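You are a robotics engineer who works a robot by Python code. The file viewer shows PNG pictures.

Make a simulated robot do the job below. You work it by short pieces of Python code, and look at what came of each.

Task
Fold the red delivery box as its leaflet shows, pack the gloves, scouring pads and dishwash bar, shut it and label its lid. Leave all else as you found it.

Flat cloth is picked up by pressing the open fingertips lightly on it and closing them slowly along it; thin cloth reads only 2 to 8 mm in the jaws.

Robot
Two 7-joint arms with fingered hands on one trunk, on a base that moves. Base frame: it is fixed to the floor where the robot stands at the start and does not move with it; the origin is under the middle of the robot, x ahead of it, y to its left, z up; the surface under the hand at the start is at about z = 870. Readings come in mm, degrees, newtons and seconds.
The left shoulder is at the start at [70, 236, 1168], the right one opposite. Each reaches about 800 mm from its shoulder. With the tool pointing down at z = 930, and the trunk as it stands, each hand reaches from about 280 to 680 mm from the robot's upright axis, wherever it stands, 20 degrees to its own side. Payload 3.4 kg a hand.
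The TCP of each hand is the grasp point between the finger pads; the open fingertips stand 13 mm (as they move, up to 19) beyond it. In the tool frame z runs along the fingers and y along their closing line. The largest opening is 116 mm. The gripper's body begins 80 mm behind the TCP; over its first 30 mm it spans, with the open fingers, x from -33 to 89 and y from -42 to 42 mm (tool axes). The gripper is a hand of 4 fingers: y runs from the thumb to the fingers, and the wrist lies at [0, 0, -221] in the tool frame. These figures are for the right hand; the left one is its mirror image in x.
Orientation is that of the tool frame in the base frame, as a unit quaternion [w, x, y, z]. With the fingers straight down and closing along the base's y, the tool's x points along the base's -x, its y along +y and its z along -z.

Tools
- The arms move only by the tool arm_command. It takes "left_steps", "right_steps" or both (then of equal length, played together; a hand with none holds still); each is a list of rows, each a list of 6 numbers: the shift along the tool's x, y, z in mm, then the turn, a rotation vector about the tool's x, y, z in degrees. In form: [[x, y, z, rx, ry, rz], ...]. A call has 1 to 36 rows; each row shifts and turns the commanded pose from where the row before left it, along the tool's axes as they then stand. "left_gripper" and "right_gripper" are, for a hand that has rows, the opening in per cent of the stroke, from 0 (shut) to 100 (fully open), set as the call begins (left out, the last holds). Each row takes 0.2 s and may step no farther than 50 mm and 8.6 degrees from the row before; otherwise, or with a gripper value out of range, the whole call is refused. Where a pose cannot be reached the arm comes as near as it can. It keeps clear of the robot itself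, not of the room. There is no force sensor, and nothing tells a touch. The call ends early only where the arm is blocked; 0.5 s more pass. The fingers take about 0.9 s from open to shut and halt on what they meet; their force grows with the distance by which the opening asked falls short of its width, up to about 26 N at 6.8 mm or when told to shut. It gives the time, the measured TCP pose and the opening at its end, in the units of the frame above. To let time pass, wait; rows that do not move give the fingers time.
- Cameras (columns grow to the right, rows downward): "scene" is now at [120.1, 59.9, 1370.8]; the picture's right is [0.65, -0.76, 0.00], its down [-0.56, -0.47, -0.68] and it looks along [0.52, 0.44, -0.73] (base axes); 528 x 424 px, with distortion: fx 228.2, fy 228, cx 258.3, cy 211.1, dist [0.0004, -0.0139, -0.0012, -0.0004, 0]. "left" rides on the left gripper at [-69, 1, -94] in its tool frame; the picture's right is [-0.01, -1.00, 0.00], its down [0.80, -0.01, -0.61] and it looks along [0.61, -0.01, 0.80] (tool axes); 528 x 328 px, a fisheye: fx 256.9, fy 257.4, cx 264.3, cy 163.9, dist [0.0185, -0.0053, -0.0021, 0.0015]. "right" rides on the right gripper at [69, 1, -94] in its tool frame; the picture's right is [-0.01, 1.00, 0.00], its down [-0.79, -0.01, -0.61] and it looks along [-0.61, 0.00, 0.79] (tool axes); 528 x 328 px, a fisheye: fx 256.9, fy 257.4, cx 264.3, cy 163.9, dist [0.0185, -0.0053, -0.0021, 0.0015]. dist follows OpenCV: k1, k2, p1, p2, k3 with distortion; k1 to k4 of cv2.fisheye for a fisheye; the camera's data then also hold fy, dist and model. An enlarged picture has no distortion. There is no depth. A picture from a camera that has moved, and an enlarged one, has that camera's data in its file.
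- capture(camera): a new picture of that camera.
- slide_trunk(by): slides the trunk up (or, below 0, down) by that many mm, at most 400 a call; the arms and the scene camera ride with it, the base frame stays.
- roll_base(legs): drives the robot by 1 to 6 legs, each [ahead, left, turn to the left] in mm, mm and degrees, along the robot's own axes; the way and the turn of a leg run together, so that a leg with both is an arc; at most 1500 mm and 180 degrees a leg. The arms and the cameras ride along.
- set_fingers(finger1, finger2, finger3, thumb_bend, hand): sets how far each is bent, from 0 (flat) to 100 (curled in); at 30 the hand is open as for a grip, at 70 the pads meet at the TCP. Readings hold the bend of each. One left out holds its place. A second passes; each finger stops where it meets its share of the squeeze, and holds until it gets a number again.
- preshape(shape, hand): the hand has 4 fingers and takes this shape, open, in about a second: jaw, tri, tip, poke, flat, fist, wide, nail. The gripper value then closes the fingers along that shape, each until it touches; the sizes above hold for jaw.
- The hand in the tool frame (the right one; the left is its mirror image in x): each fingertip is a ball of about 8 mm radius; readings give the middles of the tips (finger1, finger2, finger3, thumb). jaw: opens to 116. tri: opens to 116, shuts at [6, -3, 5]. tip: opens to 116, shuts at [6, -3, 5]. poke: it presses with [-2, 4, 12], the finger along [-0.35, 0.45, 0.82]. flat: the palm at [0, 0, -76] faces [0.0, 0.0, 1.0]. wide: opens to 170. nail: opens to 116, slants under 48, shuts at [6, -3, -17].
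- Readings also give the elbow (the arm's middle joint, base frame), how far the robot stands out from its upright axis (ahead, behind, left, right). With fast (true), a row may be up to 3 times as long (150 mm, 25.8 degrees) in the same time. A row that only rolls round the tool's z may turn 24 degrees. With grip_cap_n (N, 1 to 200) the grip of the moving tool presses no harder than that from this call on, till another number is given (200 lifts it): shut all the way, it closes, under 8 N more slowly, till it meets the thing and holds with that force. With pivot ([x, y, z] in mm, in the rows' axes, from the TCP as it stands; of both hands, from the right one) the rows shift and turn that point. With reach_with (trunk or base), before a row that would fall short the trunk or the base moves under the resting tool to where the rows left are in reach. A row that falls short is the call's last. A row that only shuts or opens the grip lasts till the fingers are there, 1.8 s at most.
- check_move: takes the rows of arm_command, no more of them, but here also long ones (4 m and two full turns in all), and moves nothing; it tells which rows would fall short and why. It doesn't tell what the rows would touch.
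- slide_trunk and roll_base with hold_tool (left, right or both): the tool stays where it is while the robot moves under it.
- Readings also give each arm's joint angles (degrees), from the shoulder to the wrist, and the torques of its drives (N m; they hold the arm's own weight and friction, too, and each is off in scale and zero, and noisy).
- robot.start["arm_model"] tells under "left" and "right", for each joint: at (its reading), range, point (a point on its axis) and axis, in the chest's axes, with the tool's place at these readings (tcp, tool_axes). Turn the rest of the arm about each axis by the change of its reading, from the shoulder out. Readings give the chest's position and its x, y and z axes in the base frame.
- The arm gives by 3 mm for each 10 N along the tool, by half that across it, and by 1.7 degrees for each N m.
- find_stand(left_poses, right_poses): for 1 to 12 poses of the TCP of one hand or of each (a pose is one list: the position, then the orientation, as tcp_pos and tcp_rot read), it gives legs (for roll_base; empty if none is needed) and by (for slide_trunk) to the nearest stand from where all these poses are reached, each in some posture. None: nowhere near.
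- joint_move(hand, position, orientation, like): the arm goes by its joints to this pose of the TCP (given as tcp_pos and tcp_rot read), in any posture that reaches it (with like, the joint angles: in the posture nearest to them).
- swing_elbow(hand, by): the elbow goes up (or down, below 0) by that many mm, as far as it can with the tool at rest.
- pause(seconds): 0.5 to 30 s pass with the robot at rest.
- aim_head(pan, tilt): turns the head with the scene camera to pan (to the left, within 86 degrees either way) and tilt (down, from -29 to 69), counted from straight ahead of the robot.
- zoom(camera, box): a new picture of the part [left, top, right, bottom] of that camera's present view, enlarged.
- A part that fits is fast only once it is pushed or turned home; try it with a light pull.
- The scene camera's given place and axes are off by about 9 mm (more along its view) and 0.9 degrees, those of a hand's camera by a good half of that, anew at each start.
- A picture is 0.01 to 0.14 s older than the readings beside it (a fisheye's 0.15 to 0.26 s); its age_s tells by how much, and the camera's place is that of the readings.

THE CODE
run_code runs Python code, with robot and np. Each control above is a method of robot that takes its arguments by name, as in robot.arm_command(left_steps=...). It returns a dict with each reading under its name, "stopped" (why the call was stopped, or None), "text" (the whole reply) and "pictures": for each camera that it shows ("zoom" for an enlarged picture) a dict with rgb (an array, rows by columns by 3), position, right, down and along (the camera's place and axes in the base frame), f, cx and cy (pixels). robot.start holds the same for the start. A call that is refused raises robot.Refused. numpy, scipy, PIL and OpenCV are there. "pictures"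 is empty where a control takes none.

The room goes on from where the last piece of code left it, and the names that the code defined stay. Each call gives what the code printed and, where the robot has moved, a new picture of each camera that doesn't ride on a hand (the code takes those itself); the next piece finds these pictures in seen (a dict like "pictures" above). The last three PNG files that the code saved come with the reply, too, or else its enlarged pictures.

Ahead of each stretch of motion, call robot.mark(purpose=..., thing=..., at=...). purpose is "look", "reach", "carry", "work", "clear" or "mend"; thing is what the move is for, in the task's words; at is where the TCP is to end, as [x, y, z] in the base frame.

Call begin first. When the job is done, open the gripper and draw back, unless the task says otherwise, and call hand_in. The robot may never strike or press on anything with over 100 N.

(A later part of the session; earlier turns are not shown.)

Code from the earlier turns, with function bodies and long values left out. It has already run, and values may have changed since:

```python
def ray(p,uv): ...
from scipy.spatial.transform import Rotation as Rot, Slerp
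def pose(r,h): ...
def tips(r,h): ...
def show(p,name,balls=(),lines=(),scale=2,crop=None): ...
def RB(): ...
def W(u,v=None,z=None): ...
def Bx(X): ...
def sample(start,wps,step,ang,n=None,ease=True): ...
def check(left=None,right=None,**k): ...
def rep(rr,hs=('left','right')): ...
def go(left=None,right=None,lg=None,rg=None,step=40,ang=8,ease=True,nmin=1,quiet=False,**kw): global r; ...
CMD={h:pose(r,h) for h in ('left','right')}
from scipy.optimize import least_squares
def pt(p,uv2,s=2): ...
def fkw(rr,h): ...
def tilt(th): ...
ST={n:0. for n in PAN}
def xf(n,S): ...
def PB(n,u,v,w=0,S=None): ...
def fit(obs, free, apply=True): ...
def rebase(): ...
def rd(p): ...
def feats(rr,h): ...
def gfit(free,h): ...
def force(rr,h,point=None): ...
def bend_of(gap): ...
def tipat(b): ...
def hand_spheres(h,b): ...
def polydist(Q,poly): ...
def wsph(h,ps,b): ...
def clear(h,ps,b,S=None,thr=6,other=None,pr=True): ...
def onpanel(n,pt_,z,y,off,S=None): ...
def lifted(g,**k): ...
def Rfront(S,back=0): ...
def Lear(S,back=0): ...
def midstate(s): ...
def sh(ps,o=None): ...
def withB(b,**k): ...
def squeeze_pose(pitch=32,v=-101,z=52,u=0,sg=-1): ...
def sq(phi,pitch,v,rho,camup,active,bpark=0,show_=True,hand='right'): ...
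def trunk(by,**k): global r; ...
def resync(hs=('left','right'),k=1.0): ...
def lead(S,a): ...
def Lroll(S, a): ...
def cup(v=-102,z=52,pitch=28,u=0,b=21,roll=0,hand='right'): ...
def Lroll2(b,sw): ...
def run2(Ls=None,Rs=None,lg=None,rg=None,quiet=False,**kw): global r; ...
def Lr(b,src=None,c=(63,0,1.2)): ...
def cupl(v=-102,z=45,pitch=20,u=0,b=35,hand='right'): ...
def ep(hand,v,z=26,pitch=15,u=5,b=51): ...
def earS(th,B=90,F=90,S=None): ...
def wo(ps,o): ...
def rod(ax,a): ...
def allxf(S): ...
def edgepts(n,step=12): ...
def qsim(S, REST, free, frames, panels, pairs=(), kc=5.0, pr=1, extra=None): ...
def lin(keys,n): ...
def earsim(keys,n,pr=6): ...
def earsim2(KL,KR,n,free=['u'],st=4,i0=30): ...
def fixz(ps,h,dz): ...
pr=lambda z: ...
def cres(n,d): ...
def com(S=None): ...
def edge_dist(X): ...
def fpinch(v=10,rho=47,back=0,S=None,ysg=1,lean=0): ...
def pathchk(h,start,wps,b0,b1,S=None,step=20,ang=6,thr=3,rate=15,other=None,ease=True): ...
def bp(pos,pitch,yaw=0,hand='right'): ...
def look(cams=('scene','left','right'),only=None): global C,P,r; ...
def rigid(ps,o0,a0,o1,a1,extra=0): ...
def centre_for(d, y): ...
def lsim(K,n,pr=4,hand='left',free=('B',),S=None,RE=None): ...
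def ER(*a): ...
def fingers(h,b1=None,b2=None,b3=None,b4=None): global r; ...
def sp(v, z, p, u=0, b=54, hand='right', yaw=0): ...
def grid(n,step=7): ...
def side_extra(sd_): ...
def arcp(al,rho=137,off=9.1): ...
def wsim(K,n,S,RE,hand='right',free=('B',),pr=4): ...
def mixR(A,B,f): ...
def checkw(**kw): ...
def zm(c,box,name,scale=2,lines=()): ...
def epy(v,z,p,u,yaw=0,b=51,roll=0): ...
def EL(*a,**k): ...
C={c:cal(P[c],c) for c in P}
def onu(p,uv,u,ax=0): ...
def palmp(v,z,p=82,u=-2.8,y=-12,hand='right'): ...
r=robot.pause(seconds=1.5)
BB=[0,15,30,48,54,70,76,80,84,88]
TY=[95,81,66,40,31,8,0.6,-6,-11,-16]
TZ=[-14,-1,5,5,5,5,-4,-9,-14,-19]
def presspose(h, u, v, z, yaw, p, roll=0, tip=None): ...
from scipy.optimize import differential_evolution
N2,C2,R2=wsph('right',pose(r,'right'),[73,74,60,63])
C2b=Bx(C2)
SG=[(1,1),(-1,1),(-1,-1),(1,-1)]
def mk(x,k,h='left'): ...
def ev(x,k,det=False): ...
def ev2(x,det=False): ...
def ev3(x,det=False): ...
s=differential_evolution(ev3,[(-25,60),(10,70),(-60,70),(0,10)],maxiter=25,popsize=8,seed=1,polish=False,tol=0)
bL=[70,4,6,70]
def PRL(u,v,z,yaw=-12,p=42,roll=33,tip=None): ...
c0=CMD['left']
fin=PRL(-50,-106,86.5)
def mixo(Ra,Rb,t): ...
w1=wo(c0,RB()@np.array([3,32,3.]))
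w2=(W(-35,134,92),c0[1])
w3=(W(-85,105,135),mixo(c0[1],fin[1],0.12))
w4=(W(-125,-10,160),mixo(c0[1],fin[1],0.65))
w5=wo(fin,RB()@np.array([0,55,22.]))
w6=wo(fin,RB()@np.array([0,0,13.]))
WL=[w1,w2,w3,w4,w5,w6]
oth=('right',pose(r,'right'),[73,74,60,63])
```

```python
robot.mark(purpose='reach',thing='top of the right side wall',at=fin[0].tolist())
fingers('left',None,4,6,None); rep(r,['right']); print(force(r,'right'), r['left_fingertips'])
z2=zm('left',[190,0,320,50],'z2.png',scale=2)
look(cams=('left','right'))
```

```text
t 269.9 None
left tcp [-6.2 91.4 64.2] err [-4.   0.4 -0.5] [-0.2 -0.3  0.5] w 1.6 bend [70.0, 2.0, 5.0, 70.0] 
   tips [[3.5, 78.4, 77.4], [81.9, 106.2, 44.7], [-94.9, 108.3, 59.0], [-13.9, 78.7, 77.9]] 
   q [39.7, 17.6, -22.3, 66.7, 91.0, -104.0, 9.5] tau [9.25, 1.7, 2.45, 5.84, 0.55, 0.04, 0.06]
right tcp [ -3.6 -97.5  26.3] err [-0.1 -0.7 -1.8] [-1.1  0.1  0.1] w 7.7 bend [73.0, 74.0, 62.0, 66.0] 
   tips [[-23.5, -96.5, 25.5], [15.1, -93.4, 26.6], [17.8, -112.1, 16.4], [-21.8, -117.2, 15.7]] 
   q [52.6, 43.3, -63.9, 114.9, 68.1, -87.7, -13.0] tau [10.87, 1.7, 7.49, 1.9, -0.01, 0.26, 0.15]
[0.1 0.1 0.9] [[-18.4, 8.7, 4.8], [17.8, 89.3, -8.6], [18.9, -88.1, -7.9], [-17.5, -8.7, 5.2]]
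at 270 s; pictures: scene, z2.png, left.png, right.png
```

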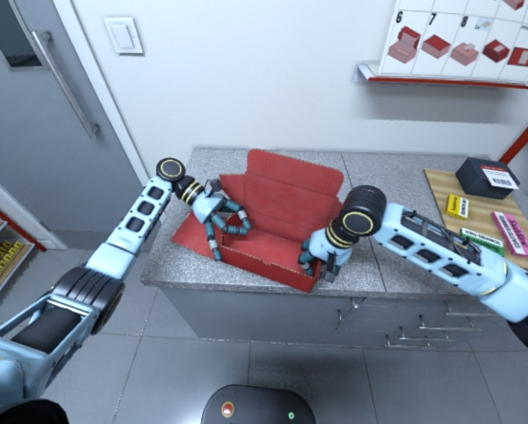

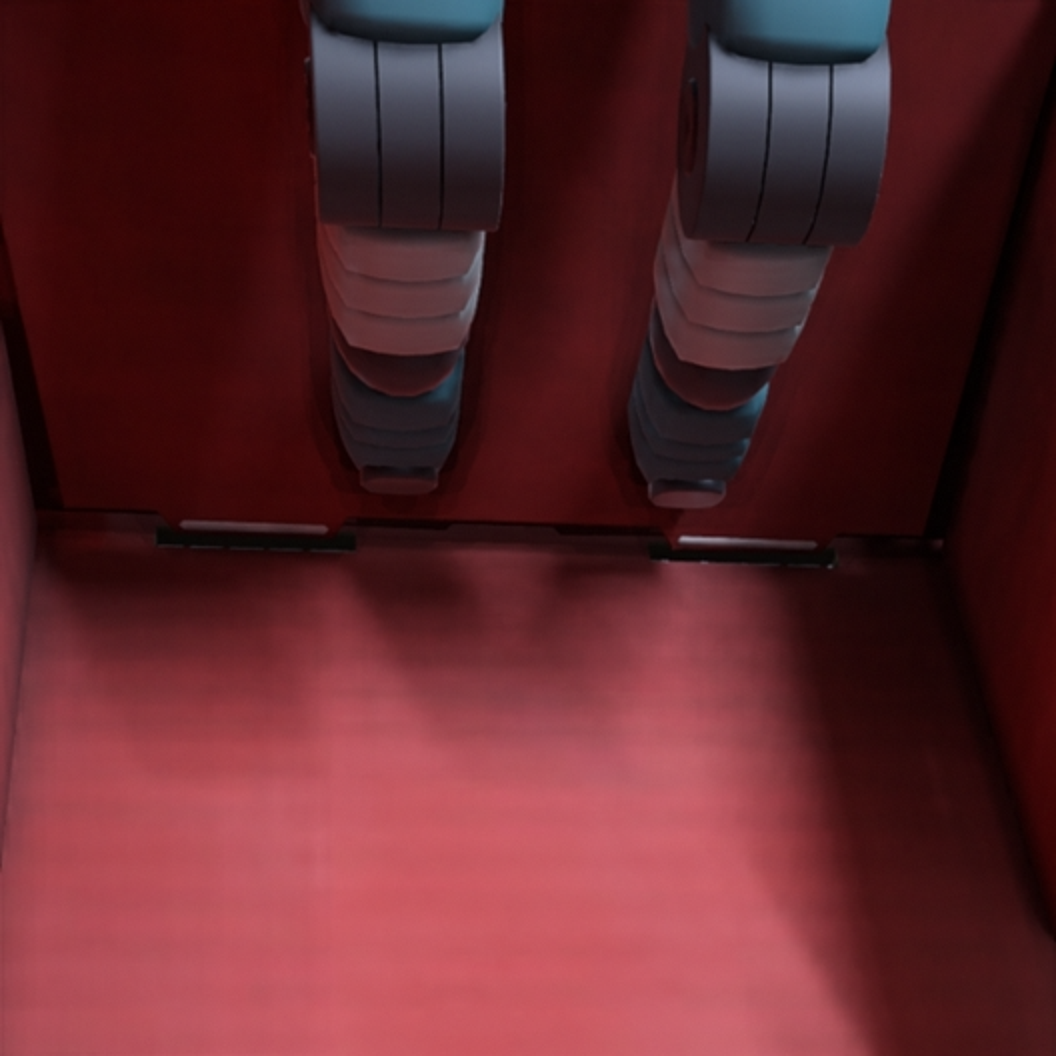

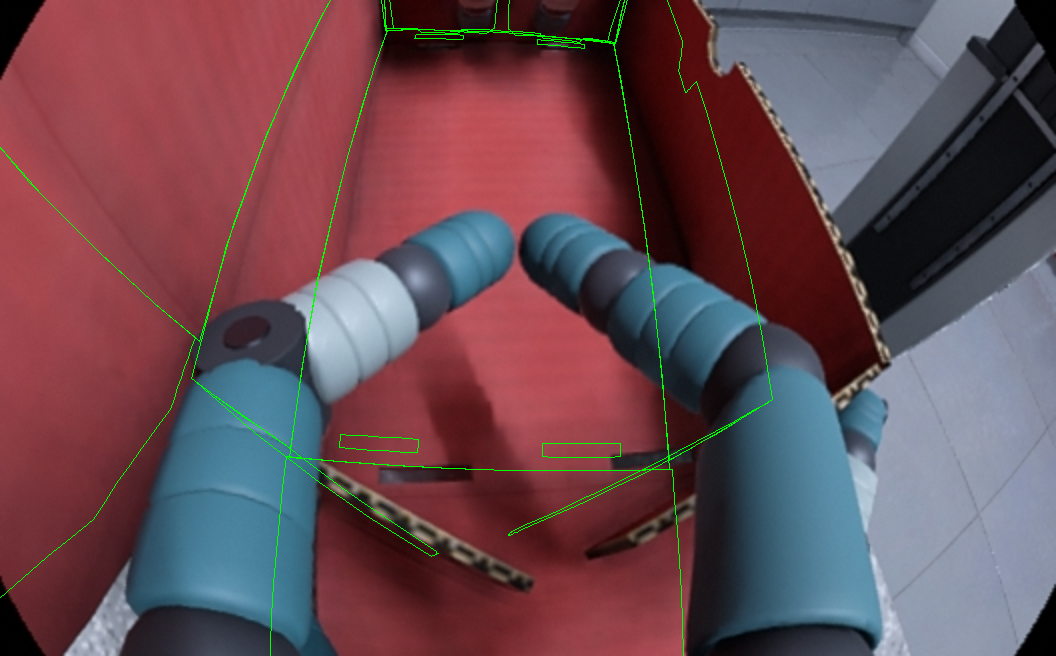

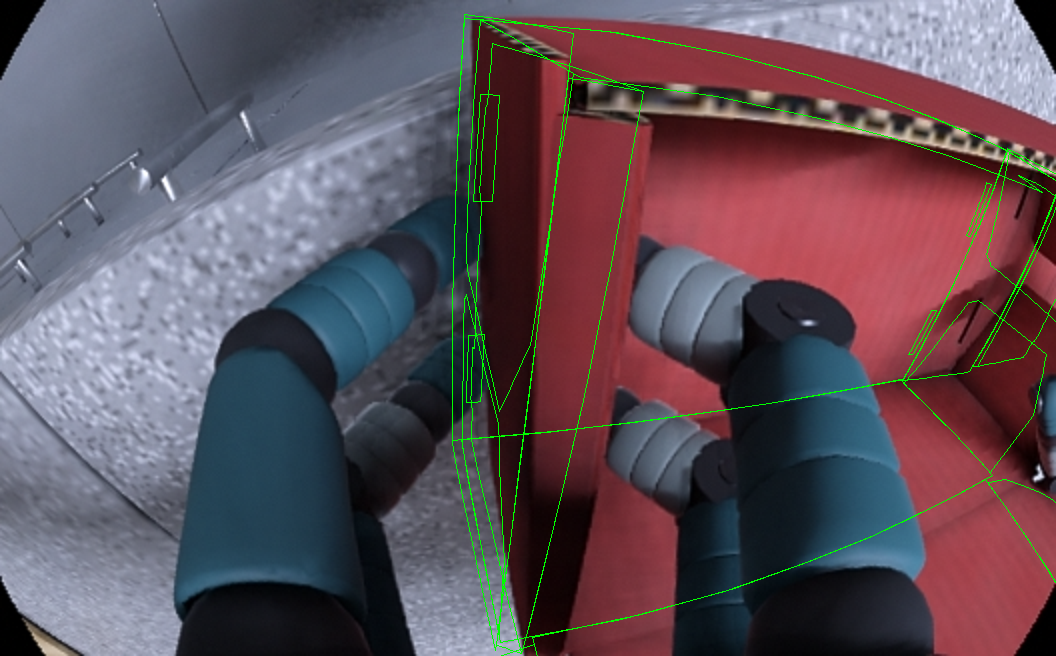

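```python
cr=C['right']; cl=C['left']
zs=zm('scene',[190,130,360,310],'z1.png',scale=2)
print(r['right_fingertips'])
```

```text
[[19.7, 3.0, 1.5], [-19.0, 2.1, 0.1], [-19.7, -18.5, 6.1], [20.2, -19.4, 6.8]]
at 270 s; pictures: z1.png
```

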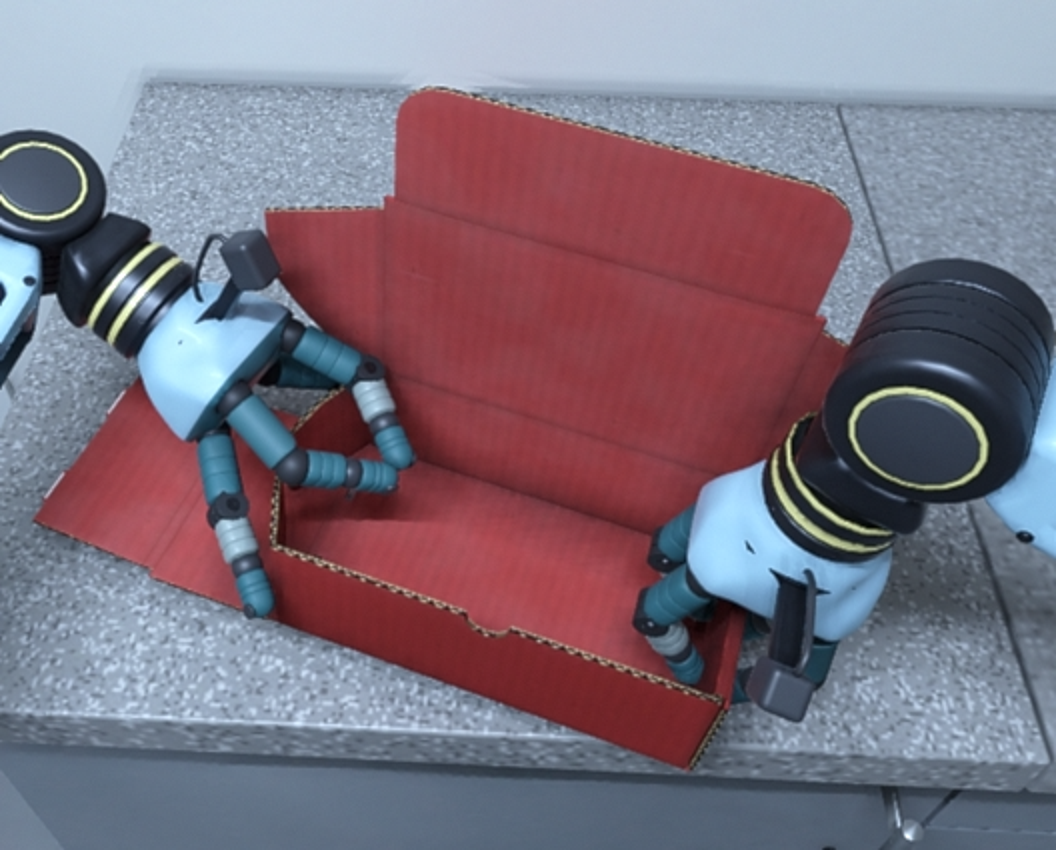

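```python
ST.update(v=6,yaw=4,u=-6,roll=3,z=6)
obs=[(zs,(274,545),2,'F',-135,110),(zs,(724,703),2,'F',-135,-110),(zs,(689,769),2,'base',-63,-113),(zs,(386,196),2,'lid',259,102),(zs,(266,210),2,'fL',229,164),(zs,(34,520),2,'iL',-58,263),(zs,(149,577),2,'oL',-64,185.5),(zs,(465,612),2,'F',-135,11),(zs,(512,630),2,'F',-135,-11),(zs,(823,319),2,'lid',259,-102),
     (cr,(560,62),2,'oR',-64,-185.5),(cr,(588,95),2,'F',-135,-110),(cr,(482,21),2,'oR',-64,-113),(cl,(379,475),2,'base',46,106.2),(cl,(472,475),2,'base',20,106.2),(cl,(612,463),2,'base',-20,106.2),(cl,(588,554),2,'eFL',-118,169),(cl,(531,585),2,'eBL',118,169),(cl,(886,363),2,'F',-135,110)]
fit(obs,['u','v','yaw','B','F','lid','oR','eFL','eBL','roll','z','pitch'])
clear('left',pose(r,'left'),r['left_bend'],thr=6)
print(PB('iR',-50,-192,0).round(1),PB('base',0,113).round(1),PB('base',0,-113).round(1))
```

```text
{'u': -8.8, 'v': 7.6, 'yaw': 5.2, 'B': 89.8, 'F': 92.5, 'lid': -1.1, 'oR': 92.1, 'eFL': 66.4, 'eBL': 59.8, 'roll': 3.4, 'z': 6.9, 'pitch': -0.1} res [1.2 3.  1.6 0.5 1.1 3.1 1.6 0.3 1.7 1.  1.  2.3 1.4 2.1 2.  1.9 7.4 0.
 3.4]
left {'fin3/F': 4.1, 'fin1/B': 2.6, 'fin1/lid': 1.7, 'fin3/eFL': 4.1, 'fin1/eBL': 1.0, 'prox1/eBL': 3.6, 'fin1/fL': -0.5, 'prox1/fL': 0.3, 'body/fL': -2.2}
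[ -48.9 -105.6   77.4] [-19.1 119.9  14.8] [   1.4 -104.8    1.4]
at 270 s; pictures: none, as the robot has not moved
```

```python
Ssave=dict(ST)
# frame of the box once level again, turned with the pinch
ST.update(roll=0,z=0,pitch=0,yaw=6.0); d=np.array([1.4,-104.8])-PB('base',0,-113)[:2]; ST['u']+=d[0]; ST['v']+=d[1]-1.5
rebase(); rep(r)
pc=Bx(tips(r,'right')).mean(0); print('pinch centre',pc)
def pitchR(ps,a,c): 
    Q=Rot.from_rotvec(RB()@np.array([-np.radians(a),0,0])).as_matrix(); return (W(c)+Q@(ps[0]-W(c)),Q@ps[1])
XF={n:xf(n,ST) for n in ('F','B','lid','iR','oR','sR','fR')}
for a in (7,11):
    q=pitchR(pose(r,'right'),a,pc); print(a,'tool z',(q[1][:,2]@RB()).round(2))
    N2,C2,R2=wsph('right',q,[73,74,62,63]); C2b=Bx(C2)
    s=differential_evolution(ev3,[(-35,60),(5,70),(-60,90),(3,6)],maxiter=25,popsize=8,seed=1,polish=False,tol=0)
    print(s.x.round(0),round(s.fun,1),ev3(s.x,True))
```

```text
box [336.1 441. ] -8.1 counter edge u at v=-230,0,230: [-17.4, -81.4, -145.3]
left tcp [13.1 84.4 64.2] err [-3.9  0.8 -0.5] [-0.2 -0.2  0.5] w 1.6 bend [70.0, 2.0, 5.0, 70.0] 
   tips [[21.4, 70.4, 77.4], [102.3, 89.9, 44.7], [-73.3, 110.5, 59.0], [4.1, 72.5, 77.9]] 
   q [39.7, 17.6, -22.3, 66.7, 91.0, -104.0, 9.5] tau [9.25, 1.7, 2.45, 5.84, 0.55, 0.04, 0.06]
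right tcp [  -4.  -103.7   26.3] err [-0.1 -0.7 -1.8] [-1.   0.2  0.1] w 7.7 bend [73.0, 74.0, 62.0, 66.0] 
   tips [[-23.8, -100.6, 25.5], [15.0, -101.6, 26.6], [15.7, -120.5, 16.4], [-24.2, -121.4, 15.7]] 
   q [52.6, 43.3, -63.9, 114.9, 68.1, -87.7, -13.0] tau [10.87, 1.7, 7.49, 1.9, -0.01, 0.26, 0.15]
pinch centre [  -4.31462889 -111.01916007   21.05657097]
7 tool z [-0.01  0.09 -1.  ]
[-12.   5.  36.   3.] -6.1 ([(16.0, 'fin4', 'cam'), (15.3, 'fin4', 'cam'), (15.3, 'tip3', 'body'), (38.8, 'tip3', 'body')], (np.float64(10.8), 'fin3', np.float64(6.9), 'fin3', 55))
11 tool z [-0.01  0.02 -1.  ]
[-15.   5.  38.   4.] -3.5 ([(13.5, 'prox3', 'body'), (13.1, 'fin4', 'cam'), (13.1, 'fin3', 'body'), (32.9, 'tip3', 'body')], (np.float64(7.9), 'fin3', np.float64(7.0), 'fin3', 57))
at 270 s; pictures: none, as the robot has not moved
```

```python
ST.update(roll=3.4,z=6.9,yaw=-0.8,u=0.5,v=1.2)
c0=CMD['left']
w1=wo(c0,RB()@np.array([-8,36,6.]))
w2=(W(-30,142,98),c0[1])
w3=(W(-85,110,140),mixo(c0[1],fin[1],0.12))
e=RB()@np.array([-3.5,1,-1])
pathchk('left',wo(c0,e),[wo(w,e) for w in (w1,w2,w3)],bL,bL,thr=8,step=20,ang=8)
pathchk('left',wo(w1,e),[wo(w,e) for w in (w2,w3)],bL,bL,thr=8,step=20,ang=8)
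tR=pitchR(CMD['right'],3.5,pc)
check(left=[w1,w2,w3],right=[tR],step=25,ang=8)
```

```text
left 10 rows {'tip3/F': (6.8, 0.5), 'fin3/F': (3.9, 0.5), 'fin1/B': (1.3, 0.5), 'prox1/B': (6.5, 0.5), 'fin1/lid': (1.3, 0.5), 'prox1/lid': (7.6, 0.5), 'tip3/eFL': (6.8, 0.5), 'fin3/eFL': (3.9, 0.5), 'fin1/eBL': (-1.2, 2.5), 'prox1/eBL': (3.4, 0.5), 'fin1/fL': (-1.9, 0.5), 'prox1/fL': (-1.2, 0.5), 'body/fL': (-3.7, 0.5), 'fin4/eFL': (7.6, 3.5)}
left 8 rows {'fin4/eFL': (7.6, 1.5), 'fin1/eBL': (1.6, 0.5)}
8 rows: every row is in reach
left fingertips at the last pose, as now bent (base frame): [[262.0, 547.0, 1025.0], [352.0, 540.0, 1010.0], [191.0, 612.0, 985.0], [248.0, 554.0, 1022.0]]
right fingertips at the last pose, as now bent (base frame): [[299.0, 344.0, 896.0], [336.0, 337.0, 897.0], [334.0, 318.0, 888.0], [296.0, 323.0, 887.0]]
at 270 s; pictures: scene
```

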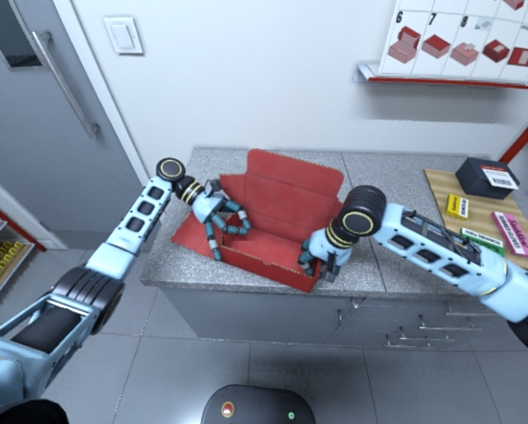

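```python
w1=wo(c0,RB()@np.array([-8,36,12.])); w2=(W(-30,142,102),c0[1])
Ls=[wo(c0,RB()@np.array([-2,1,1.]))]+sample(wo(c0,RB()@np.array([-2,1,1.])),[w1,w2,w3],25,8,8,True)
Rs=sample(CMD['right'],[tR],25,8,2,False)+[tR]*7
run2(Ls,Rs)
look(cams=('scene','left','right'),only=())
cr=C['right']; cl=C['left']
zs=zm('scene',[190,130,360,310],'z1.png',scale=2)
```

```text
t 272.5 rows 9
left tcp [-90.8 110.3 139.9] err [-5.8  0.3 -0.1] [-0.1 -0.4  0.8] w 1.6 bend [70.0, 4.0, 5.0, 70.0] 
   tips [[-88.0, 96.0, 154.8], [0.9, 101.4, 139.4], [-168.0, 148.3, 113.9], [-104.4, 100.8, 151.4]] 
   q [29.5, 39.6, -21.5, 100.0, 112.1, -100.9, 9.5] tau [7.5, 4.43, 4.25, 4.29, 0.5, 0.16, 0.08]
right tcp [  -3.9 -103.8   25.9] err [-0.  -1.2 -1.7] [-1.   0.2  0.1] w 7.4 bend [73.0, 73.0, 62.0, 66.0] 
   tips [[-23.2, -102.0, 25.2], [15.1, -101.5, 24.2], [14.8, -121.8, 16.7], [-22.6, -122.0, 14.7]] 
   q [55.4, 41.1, -66.3, 113.1, 68.0, -90.7, -11.6] tau [10.49, 2.01, 7.51, 2.11, -0.03, 0.26, 0.15]
at 272 s; pictures: scene, left.png, right.png, z1.png
```

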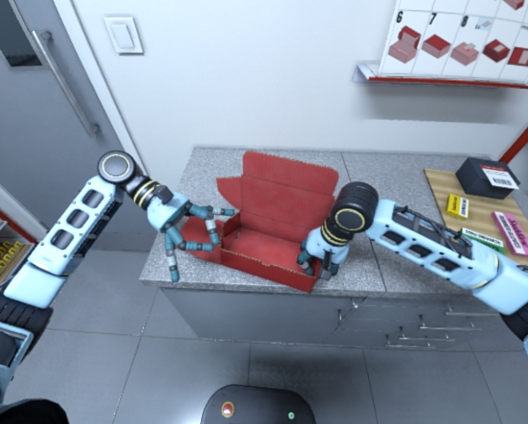

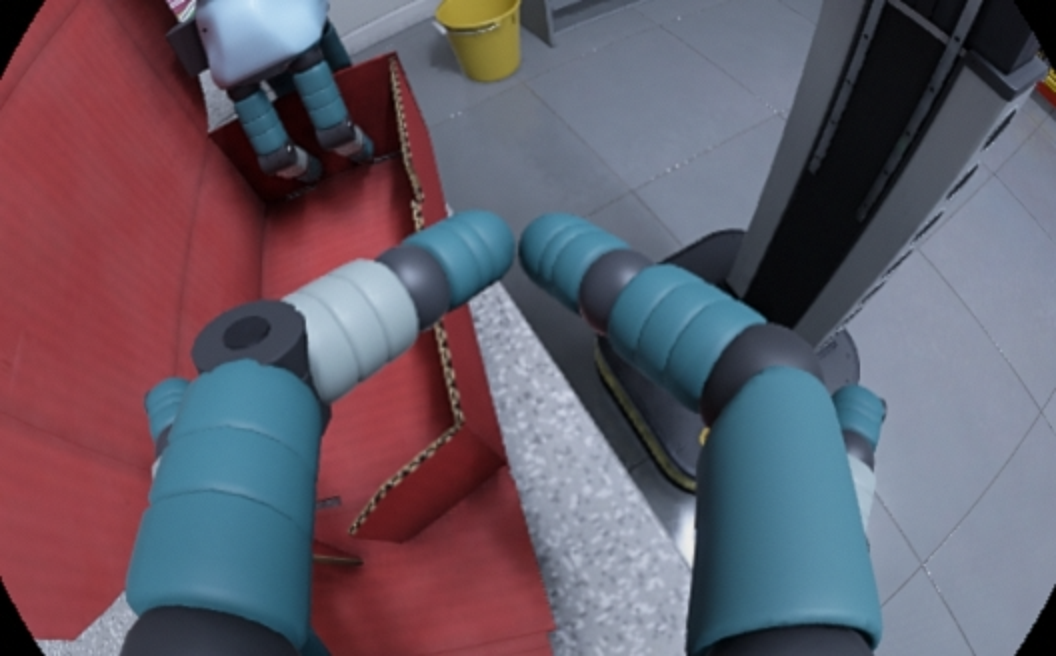

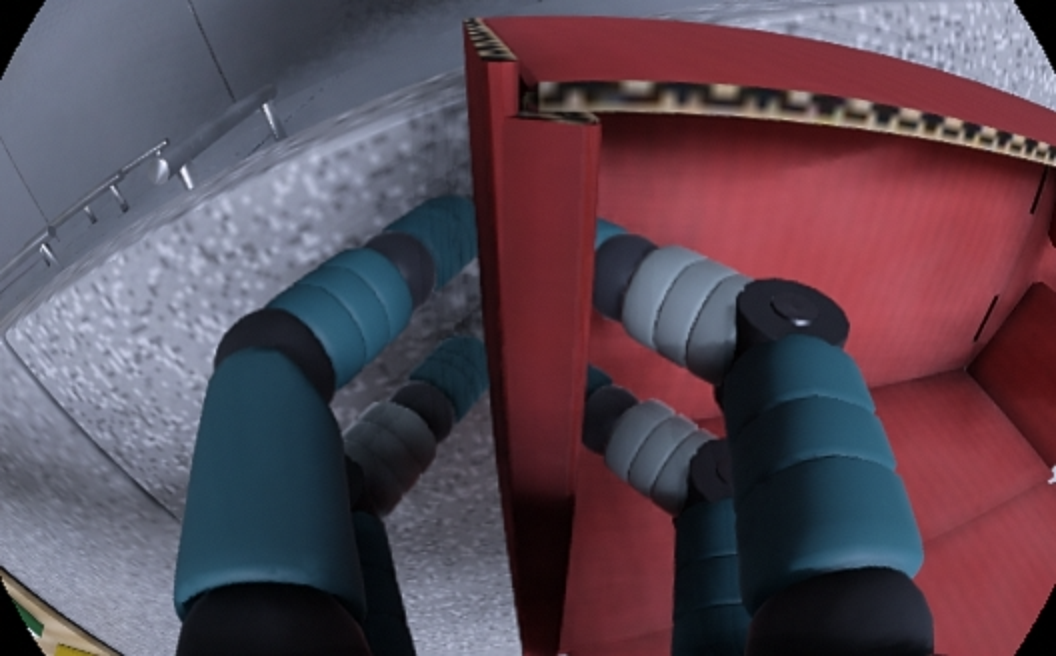

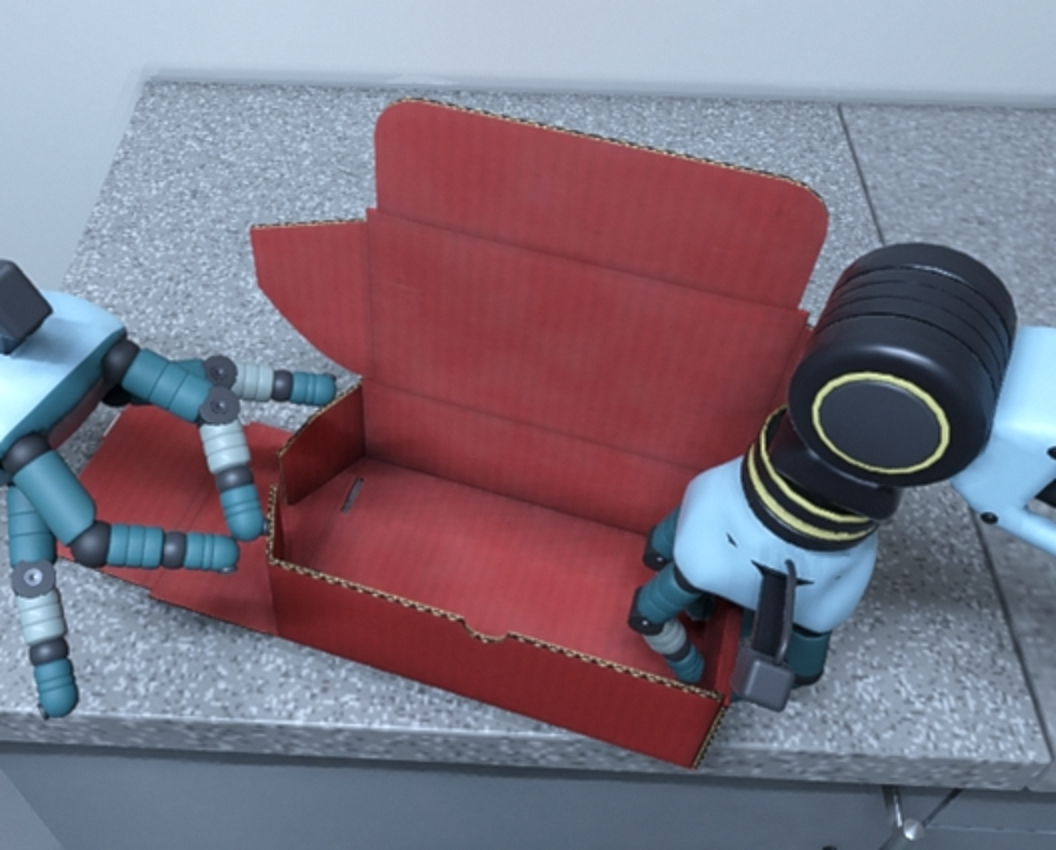

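```python
obs=[(zs,(271,562),2,'F',-135,110),(zs,(722,697),2,'F',-135,-110),(zs,(694,767),2,'base',-63,-113),(zs,(367,209),2,'lid',259,102),(zs,(251,228),2,'fL',229,164),(zs,(150,596),2,'oL',-64,185.5),(zs,(279,635),2,'base',-63,113),(zs,(464,620),2,'F',-135,11),(zs,(510,635),2,'F',-135,-11),(zs,(807,313),2,'lid',259,-102),
     (cr,(500,59),2,'oR',-64,-185.5),(cr,(540,95),2,'F',-135,-110),(cr,(472,19),2,'oR',-64,-113),(cl,(460,424),2,'F',-135,110),(cl,(352,531),2,'eFL',-118,169),(cl,(553,631),2,'oL',-64,185.5),(cl,(394,60),2,'F',-135,-110),(zs,(282,455),2,'eBL',118,169)]
fit(obs,['u','v','yaw','B','F','lid','oR','eFL','eBL','roll','z','pitch'])
print('inner crease',onu(cr,(592,122),78.3,2).round(1),onu(cr,(590,230),78.3,2).round(1), PB('iR',-50,-192).round(1))
XF={n:xf(n,ST) for n in ('F','B','lid','iR','oR','sR','fR')}
N2,C2,R2=wsph('right',pose(r,'right'),[73,73,62,63]); C2b=Bx(C2)
VC=onu(cr,(590,230),78.3,2)[1]-1.5
def mk(x,k,h='left'):
    yaw,p,roll,u,b1,b2,b3,b4=x; b=[b1,b2,b3,b4]; m=1 if h=='right' else -1
    tip=np.array([19*SG[k][0]*m,SG[k][1]*np.interp(b[k],BB,TY),np.interp(b[k],BB,TZ)])
    return presspose(h,u,VC,83,yaw,p,roll,tip),b
def ev4(x,det=False):
    yaw,p,roll,u=x; xx=[yaw,p,roll,u,70,4,5,70]; k=2
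    q,b=mk(xx,k); best=99; info=[]
    for off in ((0,0,0),(0,0,10),(0,25,14),(0,70,18)):
        N,Cc,Rr=wsph('left',wo(q,RB()@np.array(off,float)),b); Cb=Bx(Cc)
        d1=(np.linalg.norm(Cb[:,None]-C2b,axis=-1)-R2).min(1)-Rr
        own=np.array([n in('tip3','fin3','prox3') for n in N]); d1=np.where(own,d1+6,d1)
        best=min(best,d1.min()); info.append((round(float(d1.min()),1),N[d1.argmin()],N2[(np.linalg.norm(Cb[d1.argmin()]-C2b,axis=-1)-R2).argmin()]))
    e=ev(xx,k,True)
    if det: return info,e
    return -min(best,15,e[2]+10)+0.12*e[4]+0.01*abs(roll)+0.02*abs(yaw)+0.3*abs(u+49)
for sd_ in (1,2):
    s=differential_evolution(ev4,[(-35,60),(5,70),(-60,90),(-53,-46)],maxiter=30,popsize=8,seed=sd_,polish=False,tol=0)
    print(s.x.round(0),round(s.fun,1),ev4(s.x,True))
```

```text
{'u': -0.4, 'v': 0.8, 'yaw': 0.5, 'B': 88.2, 'F': 92.8, 'lid': 1.1, 'oR': 91.0, 'eFL': 66.4, 'eBL': 64.2, 'roll': 1.5, 'z': 2.9, 'pitch': -0.9} res [1.1 2.  1.1 0.2 0.9 1.3 2.1 1.  1.3 0.6 1.2 1.8 1.4 1.2 0.4 4.8 5.1 0.1]
inner crease [ -58.6 -106.6   78.3] [ -48.9 -106.3   78.3] [ -50.6 -107.7   76.4]
[-20.  30.  32. -52.] -8.2 ([(15.2, 'fin4', 'cam'), (15.0, 'fin3', 'body'), (15.8, 'fin3', 'body'), (40.4, 'tip3', 'prox1')], (np.float64(9.3), 'fin3', np.float64(9.6), 'fin3', 43))
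[-21.  30.  31. -52.] -8.3 ([(15.0, 'fin3', 'body'), (15.1, 'fin3', 'body'), (15.9, 'fin3', 'body'), (40.6, 'tip3', 'prox1')], (np.float64(9.0), 'fin3', np.float64(9.6), 'fin3', 41))
at 272 s; pictures: none, as the robot has not moved
```

```python
tip3=np.array(r['left_fingertips'][2]); print(tip3)
def PRL(u,v,z): return presspose('left',u,v,z,-20,30,31,tip3)
fin=PRL(-51,-107.8,86.5); c0=CMD['left']
w4=(W(-135,20,155),mixo(c0[1],fin[1],0.6))
w5=wo(fin,RB()@np.array([0,70,20.]))
w6=wo(fin,RB()@np.array([0,16,9.]))
oth=('right',pose(r,'right'),[73,73,62,63])
pathchk('left',pose(r,'left'),[w4,w5,w6],bL,bL,thr=12,other=oth,step=35,ang=8)
o=check(left=[w4,w5,w6],step=35,ang=8)
if 'every row' in o['text']:
    robot.mark(purpose='reach',thing='top of the right side wall',at=w6[0].tolist())
    go(left=[w4,w5,w6],step=35,ang=8); print(force(r,'right'))
    look(cams=('scene','left','right'),only=())
```

```text
[ 19.5 -87.5  -6.6]
left 20 rows {'tip3/F': (10.4, 14.5), 'tip3/otherhand': (7.9, 19.0), 'fin3/otherhand': (5.9, 20.0)}
20 rows: every row is in reach
left fingertips at the last pose, as now bent (base frame): [[178.0, 359.0, 1013.0], [154.0, 335.0, 1097.0], [270.0, 358.0, 965.0], [189.0, 361.0, 1001.0]]
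t 276.9 rows 20
left tcp [-123.3 -107.9  146.8] err [-1.2 -1.3 -1.7] [ 0.1 -0.5  0.5] w 1.6 bend [70.0, 4.0, 5.0, 70.0] 
   tips [[-143.5, -104.1, 142.5], [-163.7, -132.2, 225.9], [-51.9, -92.4, 94.5], [-131.9, -100.8, 129.9]] 
   q [30.5, 12.2, -37.7, 111.1, 89.2, -94.2, -83.1] tau [6.88, -2.47, 2.39, 5.4, 0.4, 0.36, 0.11]
[0.1 0.5 0.5]
at 277 s; pictures: scene, scene.png, left.png, right.png
```

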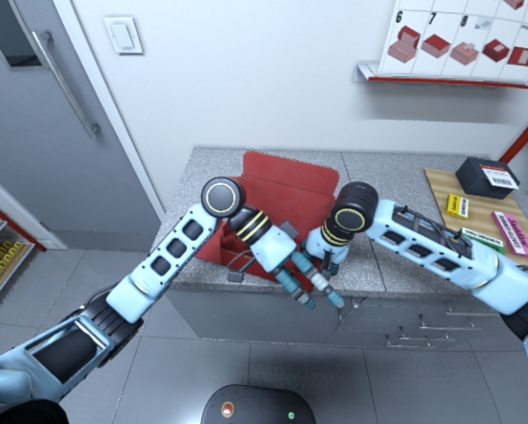

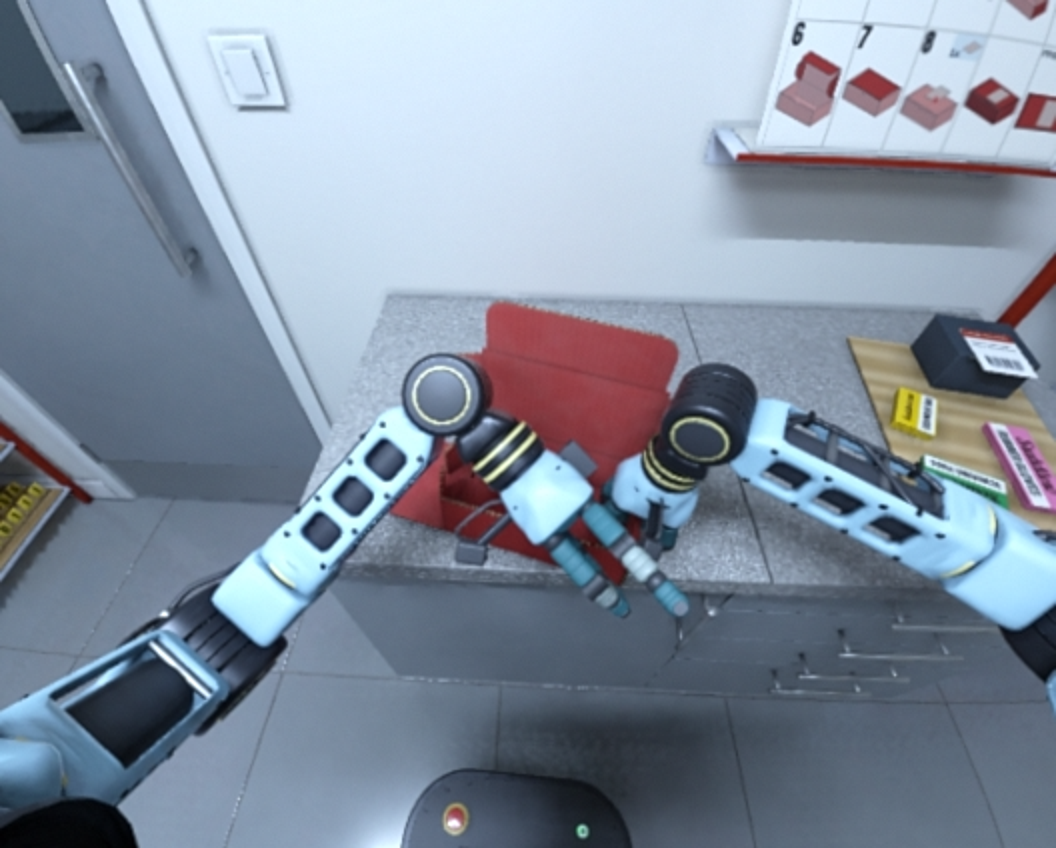

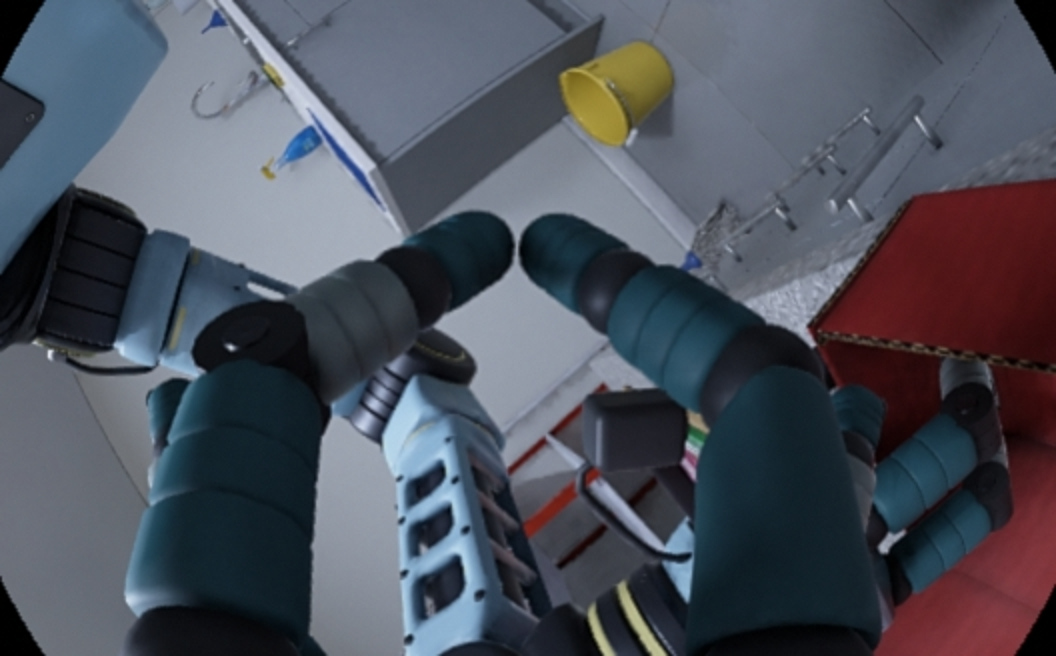

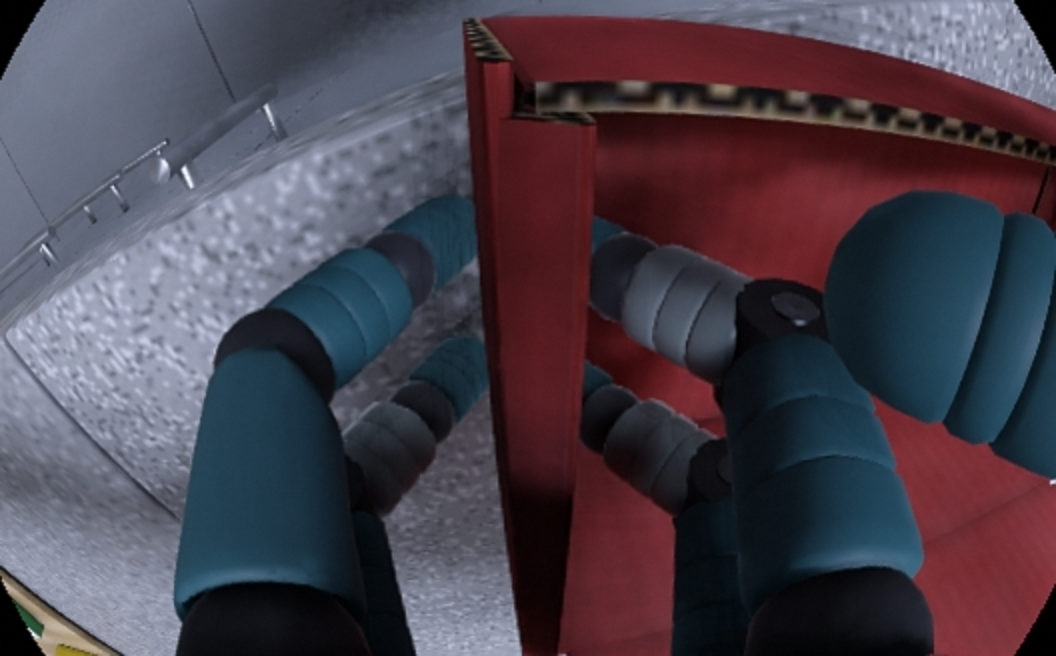

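```python
cr=C['right']; T3=tips(r,'left')[2]
show(cr,'z1.png',balls=[T3],lines=[W(-60,-106.6,78.3)[None].repeat(2,0)+np.array([[0,0,0],RB()@np.array([40,0,0.])])])
# ball fitted to the outline
pts=[(828,290),(845,225),(880,200),(845,365),(880,400)]
def f(x): return [np.linalg.norm(np.cross(x-cr['position'],ray(cr,pt(None,q))))-8 for q in pts]
s=least_squares(f,T3); print(Bx(s.x).round(1),Bx(T3).round(1),s.fun.round(1))
```

```text
[-52.7 -88.5  98.6] [-51.9 -92.4  94.5] [-0.1  0.3 -0.2  0.   0. ]
at 277 s; pictures: z1.png
```

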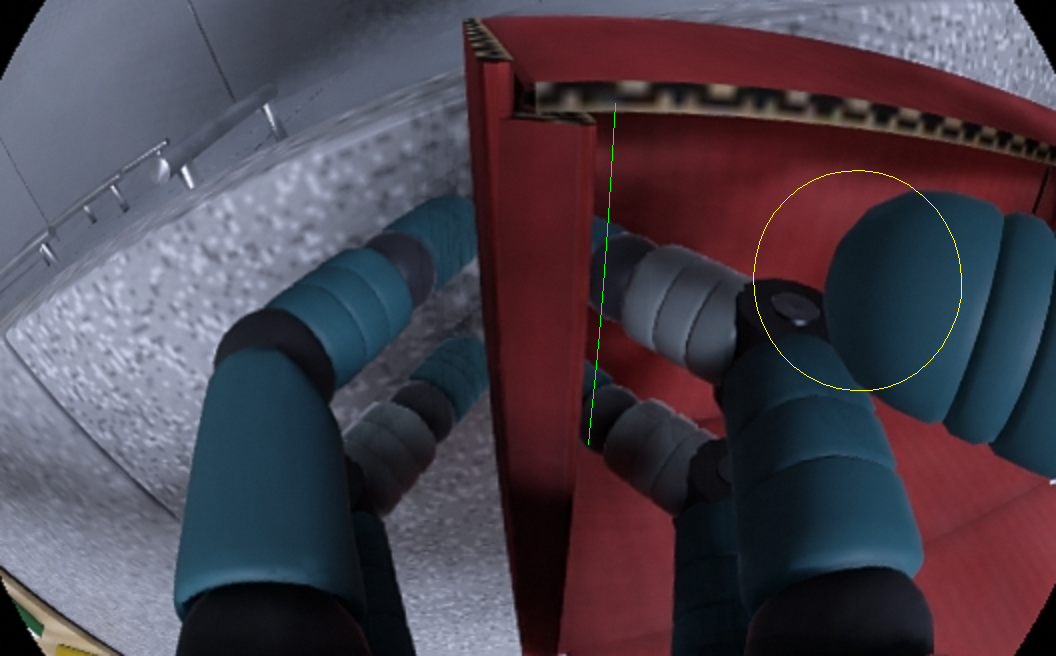

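```python
t=wo(CMD['left'],RB()@np.array([0,-19.5,-4.]))
robot.mark(purpose='reach',thing='top of the right side wall',at=t[0].tolist())
go(left=[t],step=8,ease=False); print(force(r,'right'))
look(cams=('left','right'),only=())
cr=C['right']; show(cr,'right.png',balls=[tips(r,'left')[2]])
```

```text
t 277.9 rows 3
left tcp [-123.4 -127.4  143.1] err [-1.3 -1.3 -1.4] [ 0.1 -0.4  0.7] w 1.6 bend [70.0, 4.0, 5.0, 70.0] 
   tips [[-143.5, -123.6, 138.8], [-163.6, -151.9, 222.3], [-52.1, -111.7, 90.7], [-132.0, -120.3, 126.2]] 
   q [30.8, 9.9, -40.2, 109.7, 86.9, -92.5, -82.8] tau [7.19, -3.55, 2.7, 5.3, 0.42, 0.33, 0.06]
[0.1 0.5 0.5]
at 278 s; pictures: scene, left.png, right.png
```

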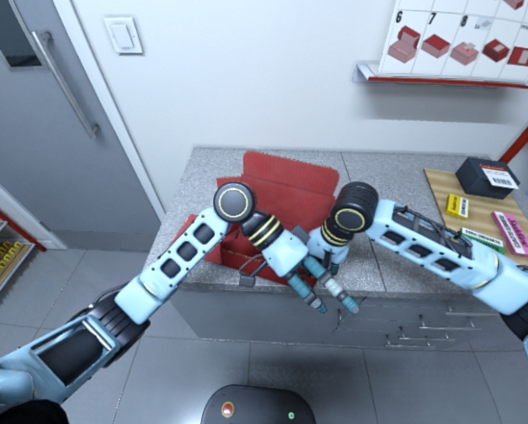

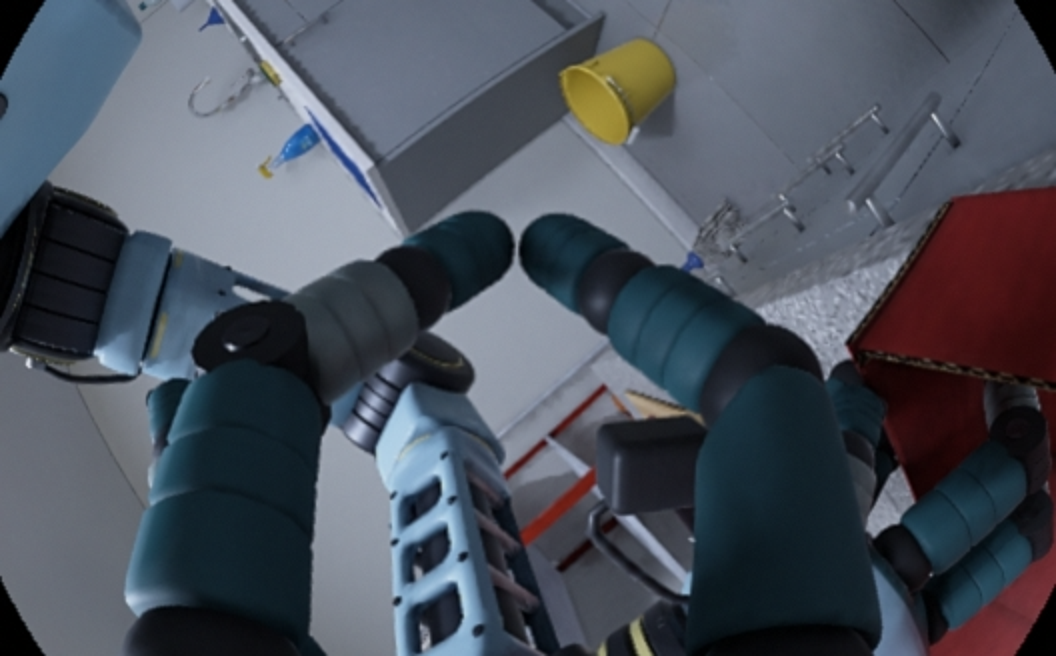

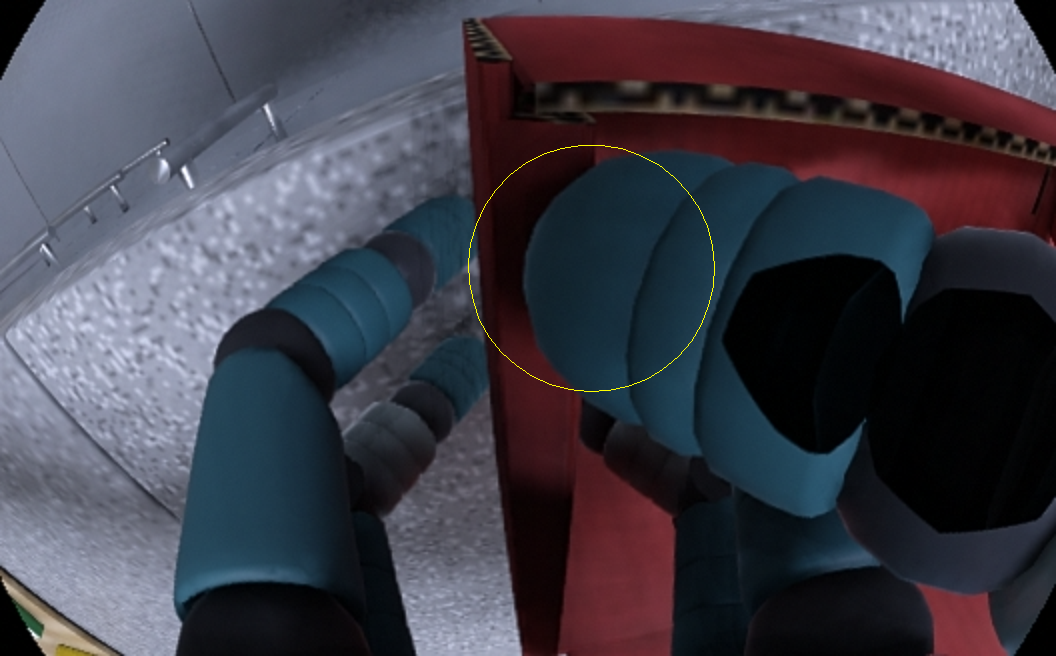

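```python
tau0=np.array(r['left_joint torques']); r0=r
def dforce(rr,r0,h,point):
    A,P_,p,R=fkw(rr,h); c=p+R@np.array(point)
    J=np.array([np.cross(A[j],c-P_[j])/1000 for j in range(7)]); w=np.array([1/.5,1/.5,1/.35,1/.3,1/.08,1/.08,1/.05])
    res=np.array(rr[h+'_joint torques'])-np.array(r0[h+'_joint torques'])
    return (np.linalg.lstsq(J*w[:,None],res*w,rcond=None)[0]@RB()).round(1)
t1=wo(CMD['left'],RB()@np.array([0,-2.5,-2.])); t2=wo(t1,np.array([0,0,-13.]))
robot.mark(purpose='work',thing='top of the right side wall',at=t2[0].tolist())
go(left=[t1,t2],step=4,ease=False); print(dforce(r,r0,'left',tip3),force(r,'right'),r['left_fingertips'][2]); print([l for l in r['text'].split('\n') if not l.startswith(('left_','right_','chest','trunk','stands','head','robot'))])
look(cams=('left','right'),only=())
zr=zm('right',[220,20,320,100],'z1.png',scale=2)
```

```text
t 279.5 rows 5
left tcp [-124.9 -129.9  128.5] err [-2.8 -1.4 -1. ] [ 0.3 -0.7  0.8] w 1.6 bend [70.0, 4.0, 2.0, 70.0] 
   tips [[-145.1, -126.2, 124.1], [-165.4, -154.8, 207.4], [-50.3, -109.2, 75.5], [-133.5, -122.9, 111.6]] 
   q [29.5, 10.4, -41.1, 108.9, 85.8, -91.3, -84.8] tau [6.35, -3.42, 2.18, 4.92, 0.47, 0.26, 0.04]
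[-0.2 -1.4 -1.5] [-0.1  1.2  1.3] [18.9, -91.3, -10.8]
['clock: 279.5', "left joints allow a turn about the tool's z of: [80.0, -260.0]"]
at 280 s; pictures: scene, left.png, right.png, z1.png
```

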